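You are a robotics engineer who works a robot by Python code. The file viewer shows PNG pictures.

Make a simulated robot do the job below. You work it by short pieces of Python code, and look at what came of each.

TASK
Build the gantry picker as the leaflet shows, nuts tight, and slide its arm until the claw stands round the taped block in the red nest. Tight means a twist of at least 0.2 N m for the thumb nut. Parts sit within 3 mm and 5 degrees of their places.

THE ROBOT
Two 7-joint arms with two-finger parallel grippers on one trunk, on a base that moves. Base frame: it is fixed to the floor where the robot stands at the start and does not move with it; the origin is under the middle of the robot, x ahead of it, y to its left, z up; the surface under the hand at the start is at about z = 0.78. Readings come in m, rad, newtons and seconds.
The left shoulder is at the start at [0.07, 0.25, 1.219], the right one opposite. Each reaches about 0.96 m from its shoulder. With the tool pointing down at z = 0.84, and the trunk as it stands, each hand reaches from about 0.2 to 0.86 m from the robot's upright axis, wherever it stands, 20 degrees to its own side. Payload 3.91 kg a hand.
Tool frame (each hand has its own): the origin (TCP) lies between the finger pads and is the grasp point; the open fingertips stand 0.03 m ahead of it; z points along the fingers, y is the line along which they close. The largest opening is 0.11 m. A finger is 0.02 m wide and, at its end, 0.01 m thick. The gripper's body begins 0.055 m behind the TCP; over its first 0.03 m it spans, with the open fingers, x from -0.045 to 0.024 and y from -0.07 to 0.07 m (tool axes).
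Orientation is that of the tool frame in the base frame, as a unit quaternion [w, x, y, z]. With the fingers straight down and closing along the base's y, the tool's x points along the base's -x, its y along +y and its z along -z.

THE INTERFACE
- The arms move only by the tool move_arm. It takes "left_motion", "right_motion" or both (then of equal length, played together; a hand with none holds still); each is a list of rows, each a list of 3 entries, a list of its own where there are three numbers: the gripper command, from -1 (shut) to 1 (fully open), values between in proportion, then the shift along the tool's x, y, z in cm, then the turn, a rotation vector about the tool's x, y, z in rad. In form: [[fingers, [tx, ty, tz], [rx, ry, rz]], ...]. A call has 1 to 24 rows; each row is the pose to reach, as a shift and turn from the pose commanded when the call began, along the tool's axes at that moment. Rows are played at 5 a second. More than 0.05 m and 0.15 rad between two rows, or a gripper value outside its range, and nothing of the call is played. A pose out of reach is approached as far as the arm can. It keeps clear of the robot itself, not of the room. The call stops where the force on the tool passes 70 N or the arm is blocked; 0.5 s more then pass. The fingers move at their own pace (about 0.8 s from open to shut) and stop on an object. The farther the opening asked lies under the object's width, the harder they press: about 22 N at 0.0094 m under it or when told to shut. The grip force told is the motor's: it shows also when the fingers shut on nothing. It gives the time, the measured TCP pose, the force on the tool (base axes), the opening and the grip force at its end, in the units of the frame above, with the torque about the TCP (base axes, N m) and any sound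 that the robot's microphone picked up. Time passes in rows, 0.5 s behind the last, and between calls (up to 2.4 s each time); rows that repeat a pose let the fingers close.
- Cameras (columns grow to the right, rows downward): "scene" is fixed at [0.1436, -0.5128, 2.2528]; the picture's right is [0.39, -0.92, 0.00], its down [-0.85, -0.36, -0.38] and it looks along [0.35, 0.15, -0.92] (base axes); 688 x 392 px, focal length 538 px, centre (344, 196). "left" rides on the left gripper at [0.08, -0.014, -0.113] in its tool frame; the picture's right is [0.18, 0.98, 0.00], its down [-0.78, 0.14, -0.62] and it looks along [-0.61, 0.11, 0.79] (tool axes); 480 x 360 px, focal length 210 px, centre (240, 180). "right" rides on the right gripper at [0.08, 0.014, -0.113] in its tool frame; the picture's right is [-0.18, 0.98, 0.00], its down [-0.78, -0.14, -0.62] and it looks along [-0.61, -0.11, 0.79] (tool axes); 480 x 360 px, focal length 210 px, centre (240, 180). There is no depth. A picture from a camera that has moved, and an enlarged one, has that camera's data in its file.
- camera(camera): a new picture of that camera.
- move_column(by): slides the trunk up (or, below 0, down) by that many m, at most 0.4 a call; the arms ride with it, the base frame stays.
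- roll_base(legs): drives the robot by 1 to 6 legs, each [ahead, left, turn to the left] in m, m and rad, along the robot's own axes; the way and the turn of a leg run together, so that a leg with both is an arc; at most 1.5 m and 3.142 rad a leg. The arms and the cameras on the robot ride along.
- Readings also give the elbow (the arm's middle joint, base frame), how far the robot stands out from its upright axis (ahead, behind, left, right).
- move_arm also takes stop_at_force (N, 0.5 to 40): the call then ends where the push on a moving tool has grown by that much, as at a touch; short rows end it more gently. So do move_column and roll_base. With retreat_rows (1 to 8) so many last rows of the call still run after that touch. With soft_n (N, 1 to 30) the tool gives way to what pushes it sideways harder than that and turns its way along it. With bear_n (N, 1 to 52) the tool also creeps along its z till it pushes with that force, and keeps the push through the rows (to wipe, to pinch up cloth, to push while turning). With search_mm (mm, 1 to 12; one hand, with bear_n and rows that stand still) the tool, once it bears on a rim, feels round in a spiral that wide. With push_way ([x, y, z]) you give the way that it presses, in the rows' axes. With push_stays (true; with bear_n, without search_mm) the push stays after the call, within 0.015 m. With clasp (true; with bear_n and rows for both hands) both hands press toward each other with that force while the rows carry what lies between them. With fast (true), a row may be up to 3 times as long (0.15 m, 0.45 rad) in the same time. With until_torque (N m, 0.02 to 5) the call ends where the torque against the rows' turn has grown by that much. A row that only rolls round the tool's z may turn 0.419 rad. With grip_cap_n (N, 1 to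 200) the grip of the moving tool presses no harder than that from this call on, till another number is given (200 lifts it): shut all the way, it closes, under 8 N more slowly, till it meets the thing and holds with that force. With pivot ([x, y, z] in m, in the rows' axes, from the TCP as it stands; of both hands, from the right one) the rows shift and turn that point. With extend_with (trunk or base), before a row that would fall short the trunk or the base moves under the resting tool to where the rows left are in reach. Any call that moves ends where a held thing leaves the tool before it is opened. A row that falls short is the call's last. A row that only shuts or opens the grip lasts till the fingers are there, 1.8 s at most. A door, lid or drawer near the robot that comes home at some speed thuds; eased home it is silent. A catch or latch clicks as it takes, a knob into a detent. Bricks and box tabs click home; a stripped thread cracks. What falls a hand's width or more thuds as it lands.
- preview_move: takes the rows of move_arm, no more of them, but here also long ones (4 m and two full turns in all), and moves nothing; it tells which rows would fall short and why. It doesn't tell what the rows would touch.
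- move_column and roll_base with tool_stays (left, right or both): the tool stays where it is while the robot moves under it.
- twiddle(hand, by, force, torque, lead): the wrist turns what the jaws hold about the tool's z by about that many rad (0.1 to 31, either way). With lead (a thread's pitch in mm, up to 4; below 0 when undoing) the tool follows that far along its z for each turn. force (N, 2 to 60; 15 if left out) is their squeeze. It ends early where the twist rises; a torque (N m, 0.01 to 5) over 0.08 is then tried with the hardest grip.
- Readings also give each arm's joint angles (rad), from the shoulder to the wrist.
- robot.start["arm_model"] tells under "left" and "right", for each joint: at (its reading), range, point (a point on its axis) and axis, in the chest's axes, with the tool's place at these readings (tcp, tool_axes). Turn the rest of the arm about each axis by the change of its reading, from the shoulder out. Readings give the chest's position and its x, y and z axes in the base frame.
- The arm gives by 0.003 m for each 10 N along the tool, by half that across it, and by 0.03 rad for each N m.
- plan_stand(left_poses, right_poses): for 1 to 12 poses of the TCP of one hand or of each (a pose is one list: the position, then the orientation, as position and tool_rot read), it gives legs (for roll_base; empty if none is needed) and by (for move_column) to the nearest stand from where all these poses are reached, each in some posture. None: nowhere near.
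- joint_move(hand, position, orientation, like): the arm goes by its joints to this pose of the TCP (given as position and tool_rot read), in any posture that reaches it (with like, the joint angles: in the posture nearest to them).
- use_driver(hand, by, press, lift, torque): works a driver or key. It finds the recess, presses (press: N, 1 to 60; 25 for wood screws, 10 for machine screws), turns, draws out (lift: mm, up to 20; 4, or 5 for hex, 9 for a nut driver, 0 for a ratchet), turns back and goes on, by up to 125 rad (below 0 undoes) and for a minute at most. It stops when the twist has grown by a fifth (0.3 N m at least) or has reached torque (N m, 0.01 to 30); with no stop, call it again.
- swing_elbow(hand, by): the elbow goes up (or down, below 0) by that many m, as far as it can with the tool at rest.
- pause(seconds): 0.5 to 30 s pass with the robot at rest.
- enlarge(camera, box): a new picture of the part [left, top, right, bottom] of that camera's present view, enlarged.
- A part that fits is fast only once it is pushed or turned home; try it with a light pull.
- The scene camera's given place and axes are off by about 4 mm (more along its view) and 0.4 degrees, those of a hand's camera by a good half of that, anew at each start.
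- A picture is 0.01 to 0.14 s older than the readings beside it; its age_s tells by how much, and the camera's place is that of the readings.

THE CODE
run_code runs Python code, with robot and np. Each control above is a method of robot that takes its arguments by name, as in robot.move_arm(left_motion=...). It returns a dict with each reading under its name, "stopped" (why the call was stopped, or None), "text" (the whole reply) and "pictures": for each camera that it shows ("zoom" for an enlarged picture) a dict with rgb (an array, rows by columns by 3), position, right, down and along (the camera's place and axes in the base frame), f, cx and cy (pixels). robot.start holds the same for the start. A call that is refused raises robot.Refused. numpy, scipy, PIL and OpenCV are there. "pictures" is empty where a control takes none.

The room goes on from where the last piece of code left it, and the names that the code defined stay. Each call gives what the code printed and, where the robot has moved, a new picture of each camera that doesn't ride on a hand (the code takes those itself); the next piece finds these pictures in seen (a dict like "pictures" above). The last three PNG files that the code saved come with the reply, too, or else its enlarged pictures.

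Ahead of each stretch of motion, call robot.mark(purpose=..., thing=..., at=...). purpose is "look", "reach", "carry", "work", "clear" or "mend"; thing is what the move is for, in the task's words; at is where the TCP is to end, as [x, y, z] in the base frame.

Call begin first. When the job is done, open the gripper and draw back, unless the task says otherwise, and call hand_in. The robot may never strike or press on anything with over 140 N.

Request:
begin()

```text
The code runs in /workdir/runs/start0.
time_s: 0.0
left_position: [0.5383, -0.0066, 1.1784]
left_tool_rot: [-0.001, 0.0, 1.0, 0.001]
left_force: [-0.5, 0.3, -0.4]
left_ft_torque: [-0.02, 0.0, 0.01]
left_gripper_width: 0.1102
left_grip_force: 0.1
left_joint angles: [1.731, 0.295, -1.375, 1.66, -1.393, 1.796, -1.742]
left_elbow: [0.45, 0.347, 1.2855]
right_position: [0.4386, -0.5696, 1.095]
right_tool_rot: [-0.001, 0.0, 1.0, 0.0]
right_force: [-0.5, 0.2, -0.3]
right_ft_torque: [0.0, -0.01, 0.02]
right_gripper_width: 0.1101
right_grip_force: 0.1
right_joint angles: [0.202, 1.801, -0.211, 1.878, 1.782, -1.497, 0.253]
right_elbow: [0.0724, -0.6429, 1.3061]
trunk travel left (down, up): [-0.654, 0.286]
robot x, y, heading: [0.0037, 0.0029, 0.003]
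stands out: [0.583, 0.29, 0.414, 0.715]
chest position: [0.0045, -0.0016, 1.2192]
chest axes: [[1.0, 0.0, -0.0033], [0.0, 1.0, 0.0018], [0.0033, -0.0018, 1.0]]
at 0 s; pictures: scene
```

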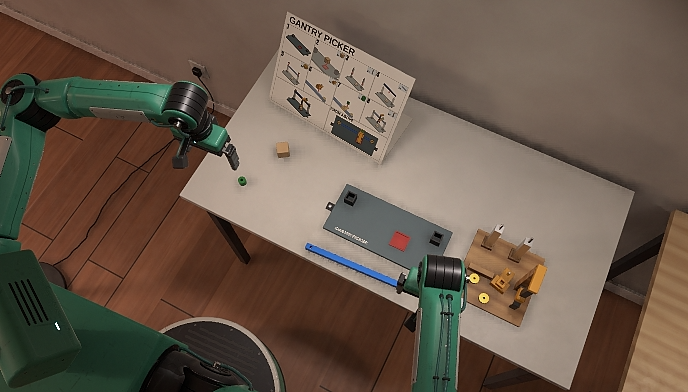

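```python
from PIL import Image
import json
def save(p,name,scale=1):
    im=Image.fromarray(np.asarray(p['rgb']).astype(np.uint8))
    if scale!=1: im=im.resize((int(im.width*scale),int(im.height*scale)),Image.LANCZOS)
    im.save(name)
print(robot.start.keys())
print(robot.start['arm_model'])
r=robot.enlarge(camera='scene',box=[265,5,425,170]); z=r['pictures']['zoom']; print({k:v for k,v in z.items() if k!='rgb'}, z['rgb'].shape); save(z,'a.png')
r=robot.enlarge(camera='scene',box=[450,215,565,330]); save(r['pictures']['zoom'],'b.png')
r=robot.enlarge(camera='scene',box=[295,170,465,300]); save(r['pictures']['zoom'],'c.png')
```

```text
dict_keys(['stopped', 'text', 'time_s', 'left_position', 'left_tool_rot', 'left_force', 'left_ft_torque', 'left_gripper_width', 'left_grip_force', 'left_joint angles', 'left_elbow', 'right_position', 'right_tool_rot', 'right_force', 'right_ft_torque', 'right_gripper_width', 'right_grip_force', 'right_joint angles', 'right_elbow', 'trunk travel left (down, up)', 'robot x, y, heading', 'stands out', 'chest position', 'chest axes', 'pictures', 'arm_model'])
{'left': {'at': [1.73189, 0.29461, -1.37462, 1.65963, -1.39347, 1.79507, -1.74131], 'range': [[-1.15192, 2.96706], [-0.40143, 2.56563], [-2.56563, 2.56563], [0.03491, 2.51327], [-2.86234, 2.86234], [-2.00713, 2.00713], [-3.00197, 3.00197]], 'point': [[0.066, 0.1766, 0.0002], [0.066, 0.2522, 0.0001], [0.1793, 0.2871, 0.0188], [0.4486, 0.3497, 0.0673], [0.4873, 0.2402, 0.0976], [0.5287, -0.0014, 0.1544], [0.529, -0.0015, 0.0994]], 'axis': [[0.0, -1.0, 0.0018], [-0.1637, 0.0018, 0.9865], [-0.944, -0.2907, -0.1561], [0.2164, -0.1883, -0.958], [-0.1643, 0.9602, -0.2258], [0.9855, 0.1698, 0.005], [-0.0055, 0.0026, 1.0]], 'slides': [False, False, False, False, False, False, False], 'tcp': [0.5297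, -0.0019, -0.0356], 'tool_axes': [[-1.0, -0.0001, -0.0055], [-0.0001, 1.0, -0.0026], [0.0055, -0.0026, -1.0]]}, 'right': {'at': [0.20228, 1.80048, -0.21136, 1.87832, 1.7825, -1.49784, 0.25255], 'range': [[-1.15192, 2.96706], [-0.40143, 2.56563], [-2.56563, 2.56563], [0.03491, 2.51327], [-2.86234, 2.86234], [-2.00713, 2.00713], [-3.00197, 3.00197]], 'point': [[0.066, -0.1722, 0.0009], [0.066, -0.2478, 0.001], [0.0604, -0.3646, 0.028], [0.0674, -0.638, 0.0909], [0.187, -0.6274, 0.0871], [0.43, -0.5647, 0.0699], [0.4303, -0.5649, 0.0149]], 'axis': [[0.0, -1.0, 0.0018], [-0.979, -0.0004, -0.2041], [-0.0465, -0.9733, 0.2247], [0.0111, 0.2244, 0.9744], [0.9661, 0.2491, -0.0684], [0.25, -0.9682, 0.0045], [0.0056, -0.0032, -1.0]], 'slides': [False, False, False, False, False, False, False], 'tcp': [0.4311, -0.5653, -0.1201], 'tool_axes': [[-1.0, -0.0001, -0.0056], [-0.0001, 1.0, -0.0032], [0.0056, -0.0032, -1.0]]}}
{'position': array([ 0.1436, -0.5128,  2.2528]), 'right': array([ 0.3906, -0.9206,  0.    ]), 'down': array([-0.8501, -0.3607, -0.3837]), 'along': array([ 0.3532,  0.1498, -0.9235]), 'f': 1279.4, 'cx': 341.6, 'cy': 453.8, 'age_s': 0.083} (392, 688, 3)
at 0 s; pictures: a.png, b.png, c.png
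```

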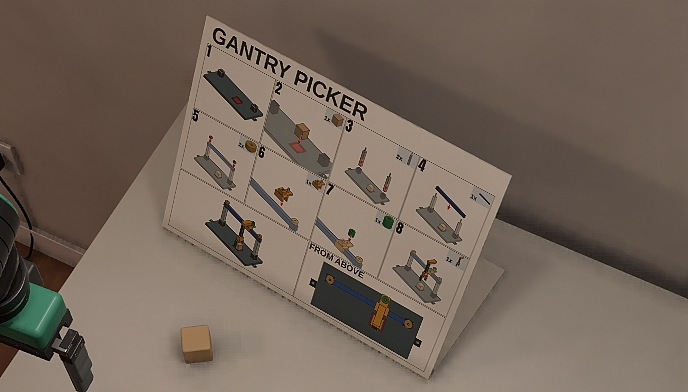

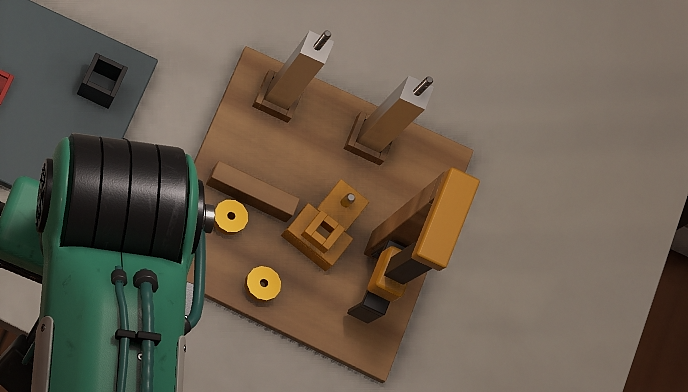

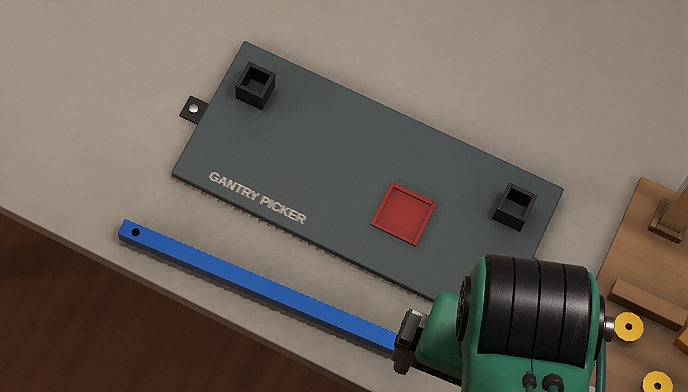

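```python
def zoom(cam,box,name=None,scale=1):
    r=robot.enlarge(camera=cam,box=box); z=r['pictures']['zoom']
    if name: save(z,name,scale)
    return z
def cam(c,name=None,scale=2):
    r=robot.camera(camera=c); p=r['pictures'][c]
    if name: save(p,name,scale)
    return p
pl=cam('left','a.png'); pr=cam('right','b.png')
print({k:v for k,v in pl.items() if k!='rgb'})
zoom('scene',[275,20,375,90],'c.png',2)
```

```text
{'position': array([ 0.4593, -0.0217,  1.2931]), 'right': array([-1.785e-01,  9.840e-01,  7.000e-04]), 'down': array([0.7759, 0.1402, 0.6151]), 'along': array([ 0.605 ,  0.1103, -0.7885]), 'f': 209.5, 'cx': 240.0, 'cy': 180.0, 'age_s': 0.043}
at 0 s; pictures: a.png, b.png, c.png
```

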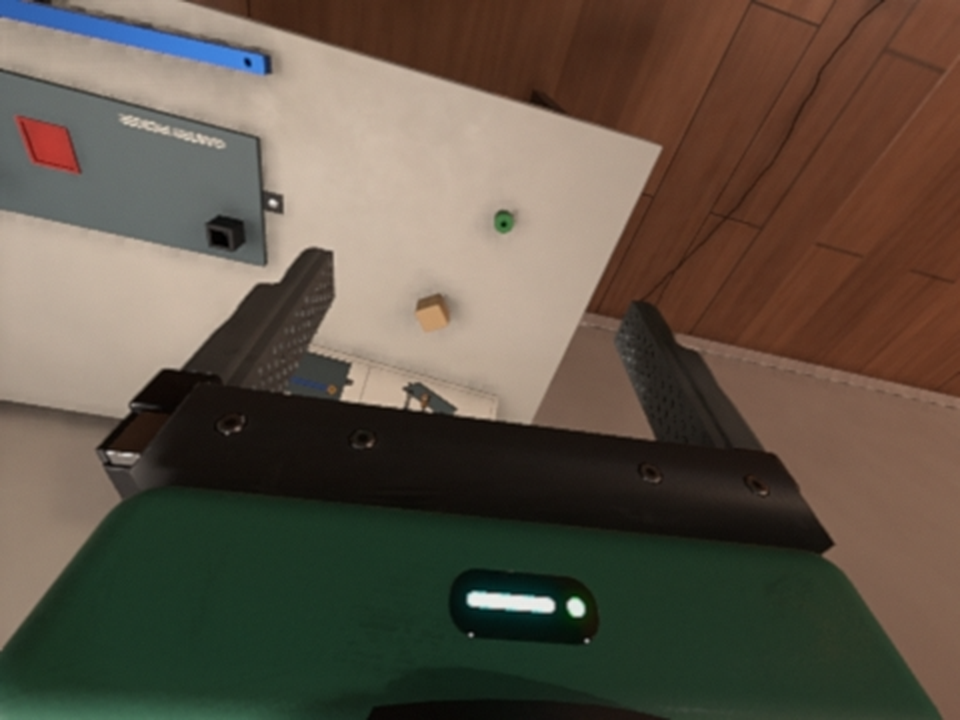

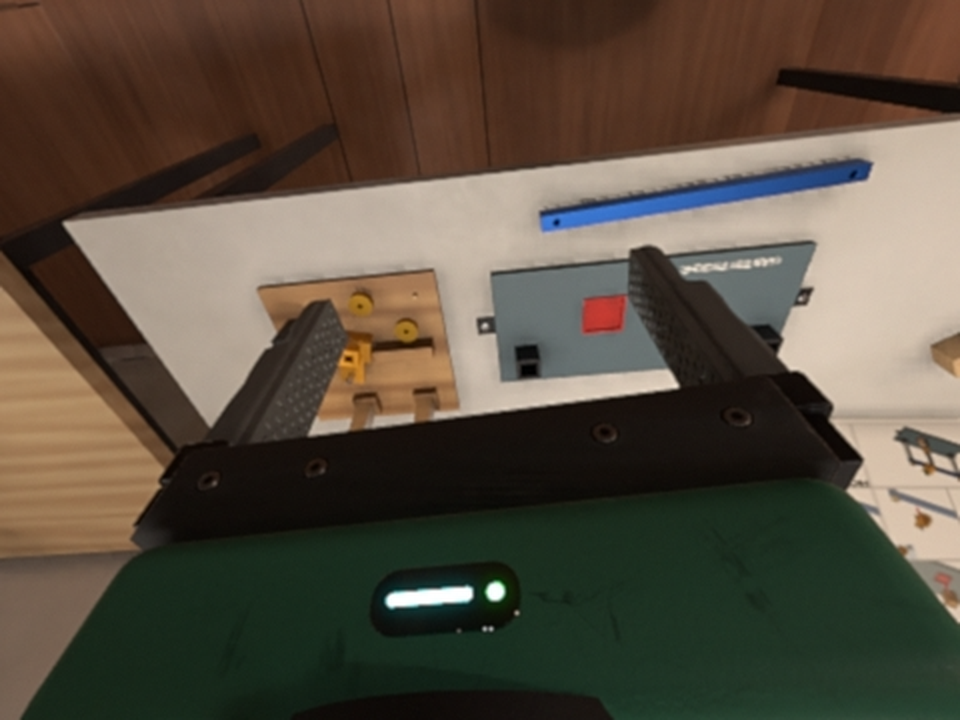

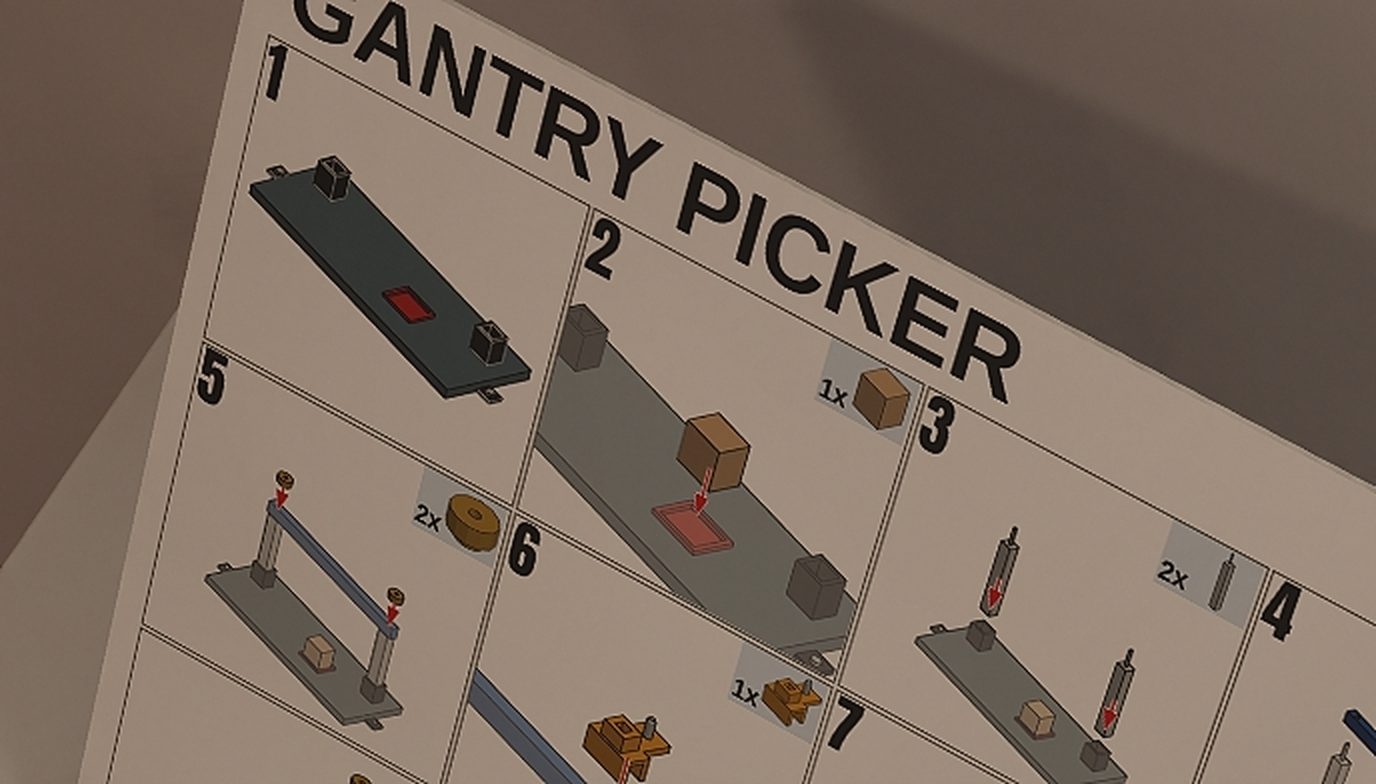

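```python
import cv2
def ray(p,u,v):
    d=np.array(p['along'])+np.array(p['right'])*(u-p['cx'])/p['f']+np.array(p['down'])*(v-p['cy'])/p['f']
    return np.array(p['position']),d/np.linalg.norm(d)
def hit(p,u,v,z):
    o,d=ray(p,u,v); return o+d*(z-o[2])/d[2]
def proj(p,X):
    X=np.asarray(X,float)-np.array(p['position'])
    a=X@np.array(p['along'])
    return np.stack([p['cx']+p['f']*(X@np.array(p['right']))/a, p['cy']+p['f']*(X@np.array(p['down']))/a],-1)
S0=cam('scene')
def mosaic(camn,box,k=6):
    base=cam(camn); H,W=base['rgb'].shape[:2]
    l,t,r,b=box
    out=np.zeros((int((b-t)*k),int((r-l)*k),3),np.uint8)
    P={kk:base[kk] for kk in ('position','right','down','along')}
    P['f']=base['f']*k; P['cx']=(base['cx']-l)*k; P['cy']=(base['cy']-t)*k
    w=W/k; h=H/k
    y=t
    while y<b:
        x=l
        while x<r:
            x0=min(x,W-w); y0=min(y,H-h)
            z=zoom(camn,[x0,y0,x0+w,y0+h])
            s=P['f']/z['f']
            M=np.array([[s,0,P['cx']-s*z['cx']+0.5*s-0.5],[0,s,P['cy']-s*z['cy']+0.5*s-0.5]])
            im=cv2.warpAffine(np.asarray(z['rgb']).astype(np.uint8),M,(out.shape[1],out.shape[0]))
            m=cv2.warpAffine(np.ones(z['rgb'].shape[:2],np.float32),M,(out.shape[1],out.shape[0]))>0.999
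            out[m]=im[m]
            x+=w-2
        y+=h-2
    P['rgb']=out
    return P
L=mosaic('scene',[260,0,430,180])
save(L,'a.png')
# rectify
c=np.float32([[(288.5-260)*6,12*6],[(415-260)*6,79*6],[(381-260)*6,164*6],[(269-260)*6,100*6]])
Hm=cv2.getPerspectiveTransform(c,np.float32([[0,0],[1800,0],[1800,1400],[0,1400]]))
im=cv2.warpPerspective(L['rgb'],Hm,(1800,1400),flags=cv2.INTER_CUBIC)
im=np.clip(im.astype(float)*1.5,0,255).astype(np.uint8)
Image.fromarray(im).save('b.png')
```

```text
at 0 s; pictures: a.png, b.png
```

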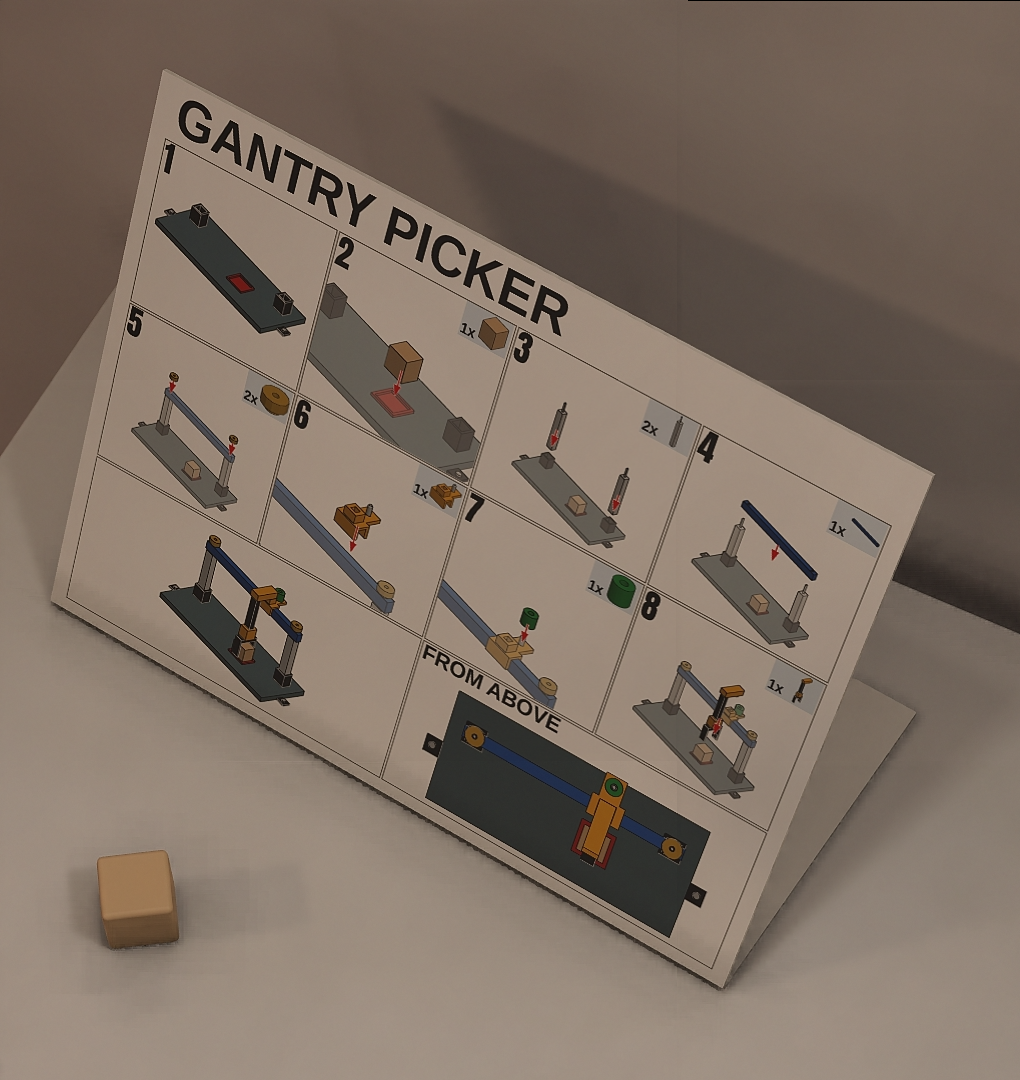

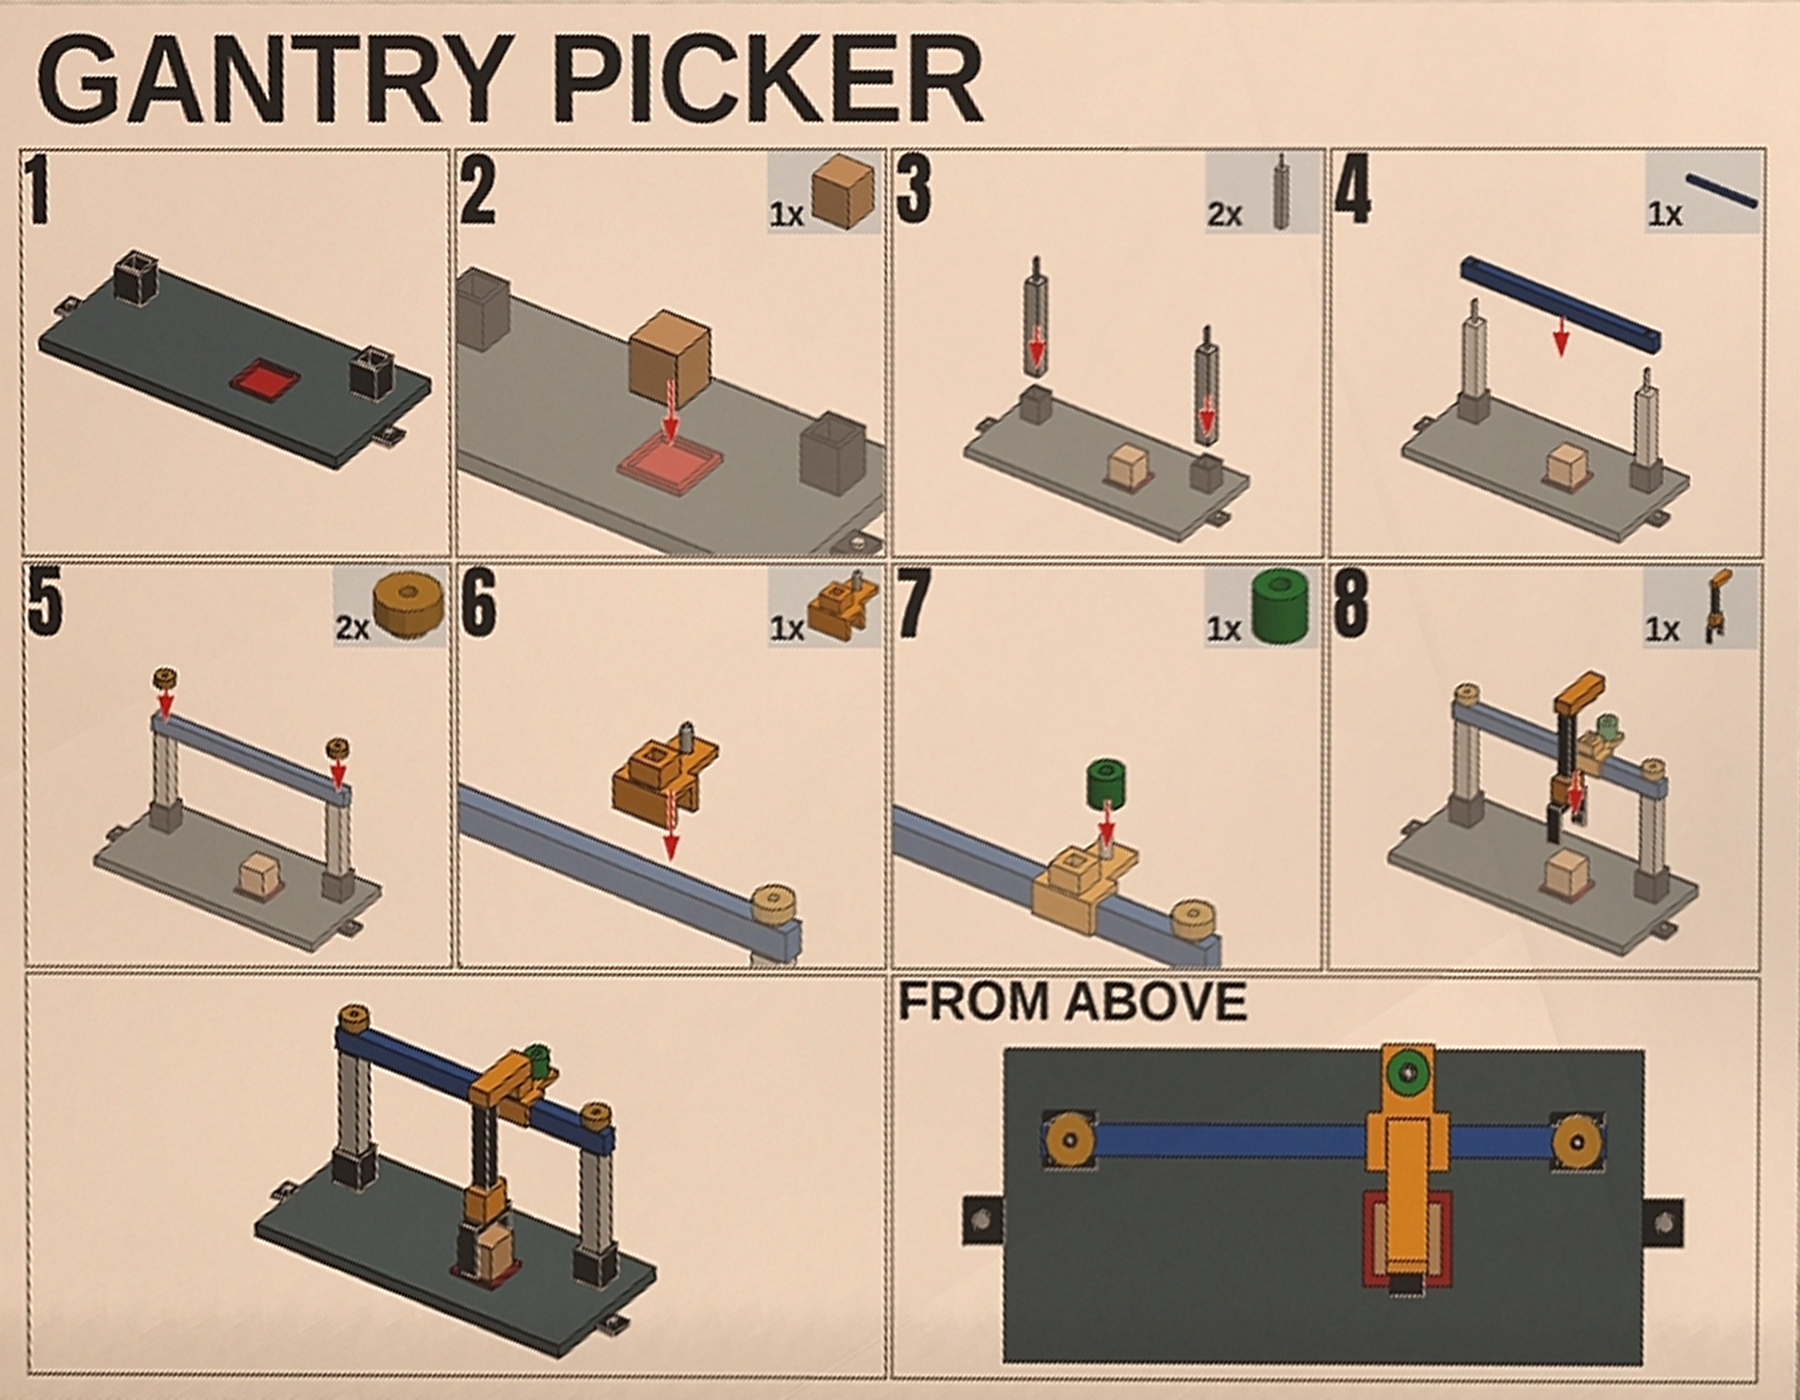

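```python
M0=mosaic('scene',[170,100,640,392])
def crop(P,box,k=1,name=None,gain=1.0,grid=0):
    l,t,r,b=[int(round(x)) for x in box]
    im=Image.fromarray(np.asarray(P['rgb']).astype(np.uint8)).crop((l,t,r,b)).resize((int((r-l)*k),int((b-t)*k)),Image.BICUBIC)
    Q=dict(P); Q['f']=P['f']*k; Q['cx']=(P['cx']-l)*k; Q['cy']=(P['cy']-t)*k
    Q['rgb']=np.clip(np.asarray(im)*float(gain),0,255).astype(np.uint8)
    if name: save(Q,name)
    return Q
def around(P,X,half,size=1000,name=None,gain=1.0):
    u,v=proj(P,X); d=(np.asarray(X)-P['position'])@P['along']; h=half*P['f']/d
    k=max(1,round(size/(2*h)))
    return crop(P,[u-h,v-h,u+h,v+h],k,name,gain)
A=crop(M0,[(455-170)*6,(215-100)*6,(555-170)*6,(332-100)*6],2,'a.png',1.3)
R0=mosaic('right',[110,60,480,230])
L0=mosaic('left',[0,0,280,180])
B=crop(R0,[60,380,800,960],2,'b.png')
C=crop(L0,[1100,550,1650,1080],2,'c.png')
for n,(u,v) in dict(block=(283,152),green=(242,183),pl1=(348,183),pl2=(323,228),pl3=(452,232),beam1=(306,246),tr1=(480,229),tr2=(547,259),tr3=(520,327),tb=(180,197)).items(): print(n,hit(S0,u,v,0.78))
```

```text
block [ 0.76830354 -0.04469326  0.78      ]
green [0.62646432 0.02346176 0.78      ]
pl1 [ 0.75032611 -0.26846647  0.78      ]
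pl2 [ 0.59098184 -0.25713965  0.78      ]
pl3 [ 0.72503272 -0.60426744  0.78      ]
beam1 [ 0.5224305  -0.23444497  0.78      ]
tr1 [ 0.76529629 -0.67579295  0.78      ]
tr2 [ 0.75345745 -0.87695884  0.78      ]
tr3 [ 0.54054847 -0.85872289  0.78      ]
tb [0.51436744 0.17163732 0.78      ]
at 0 s; pictures: a.png, b.png, c.png
```

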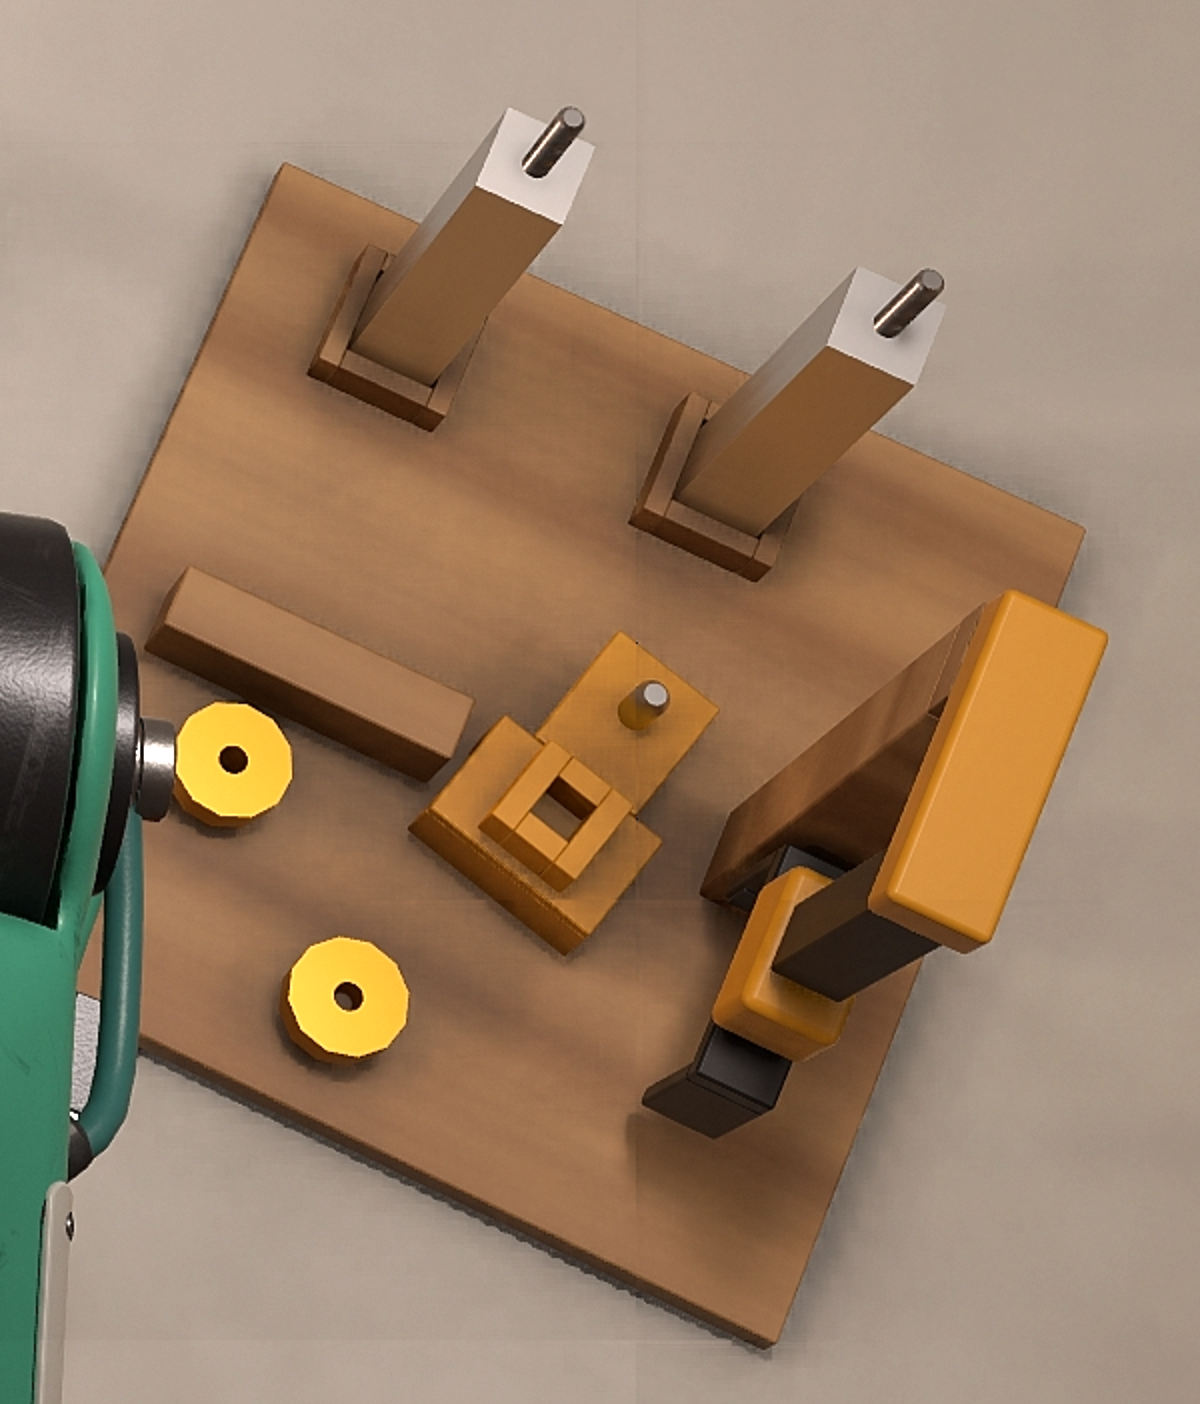

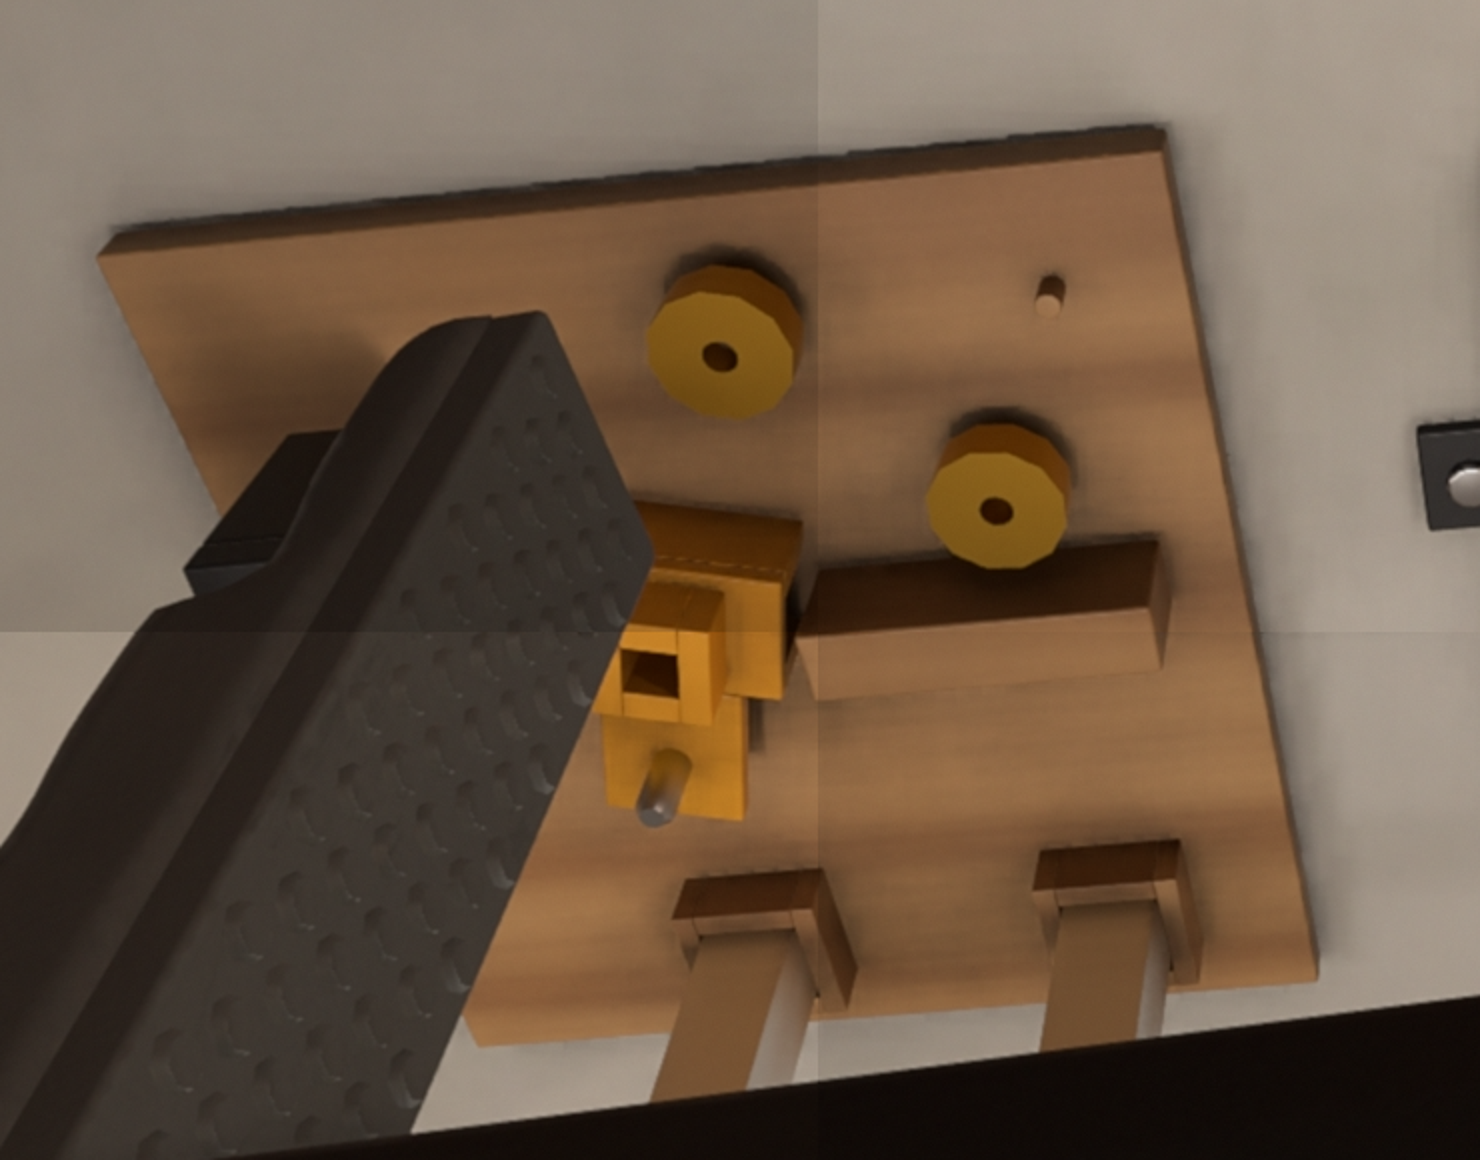

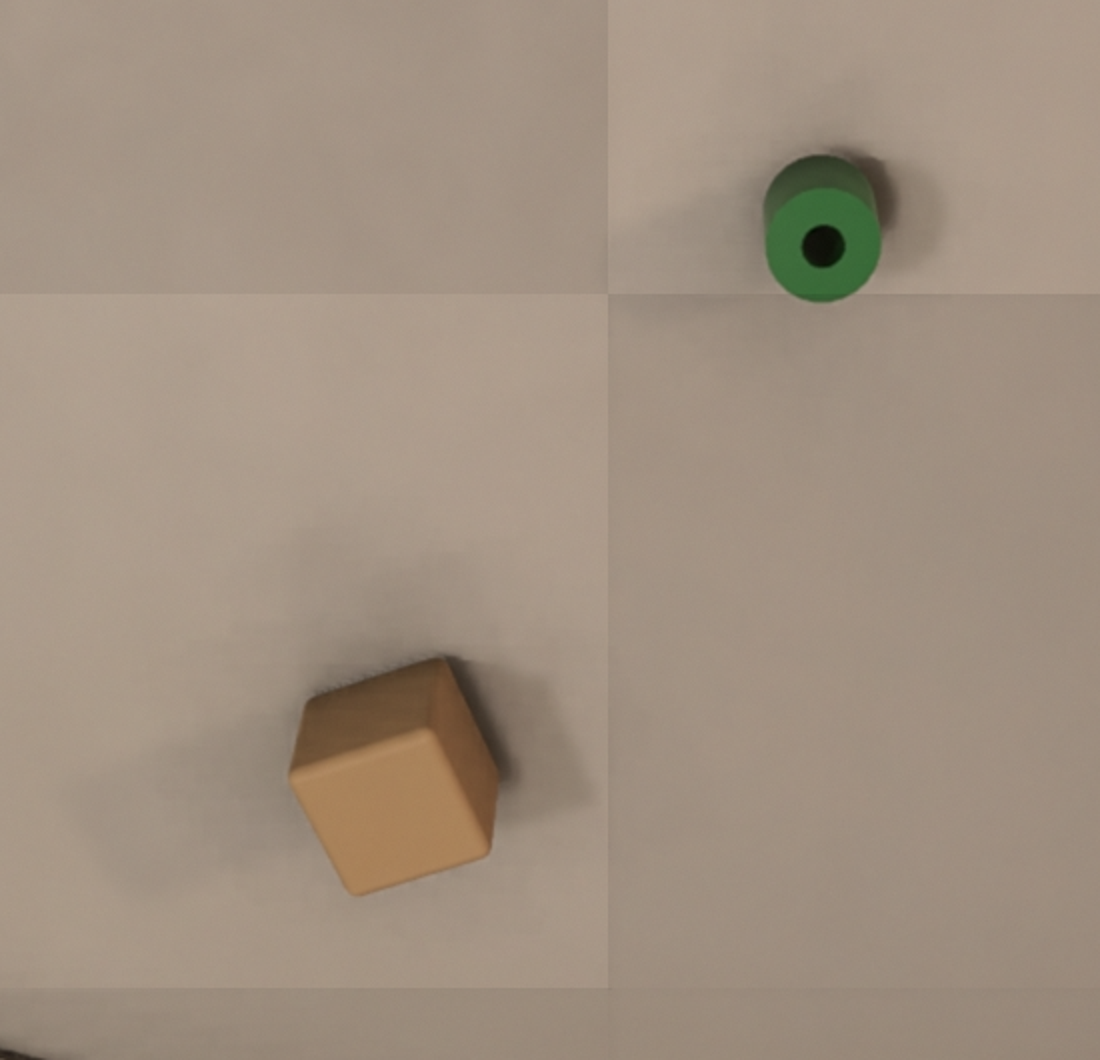

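```python
D=crop(M0,[(298-170)*6,(175-100)*6,(460-170)*6,(295-100)*6],2,'a.png',1.4)
E=crop(R0,[720,80,2000,830],1.5,'b.png',1.2)
F=crop(L0,[0,0,900,850],2,'c.png',1.2)
```

```text
at 0 s; pictures: a.png, b.png, c.png
```

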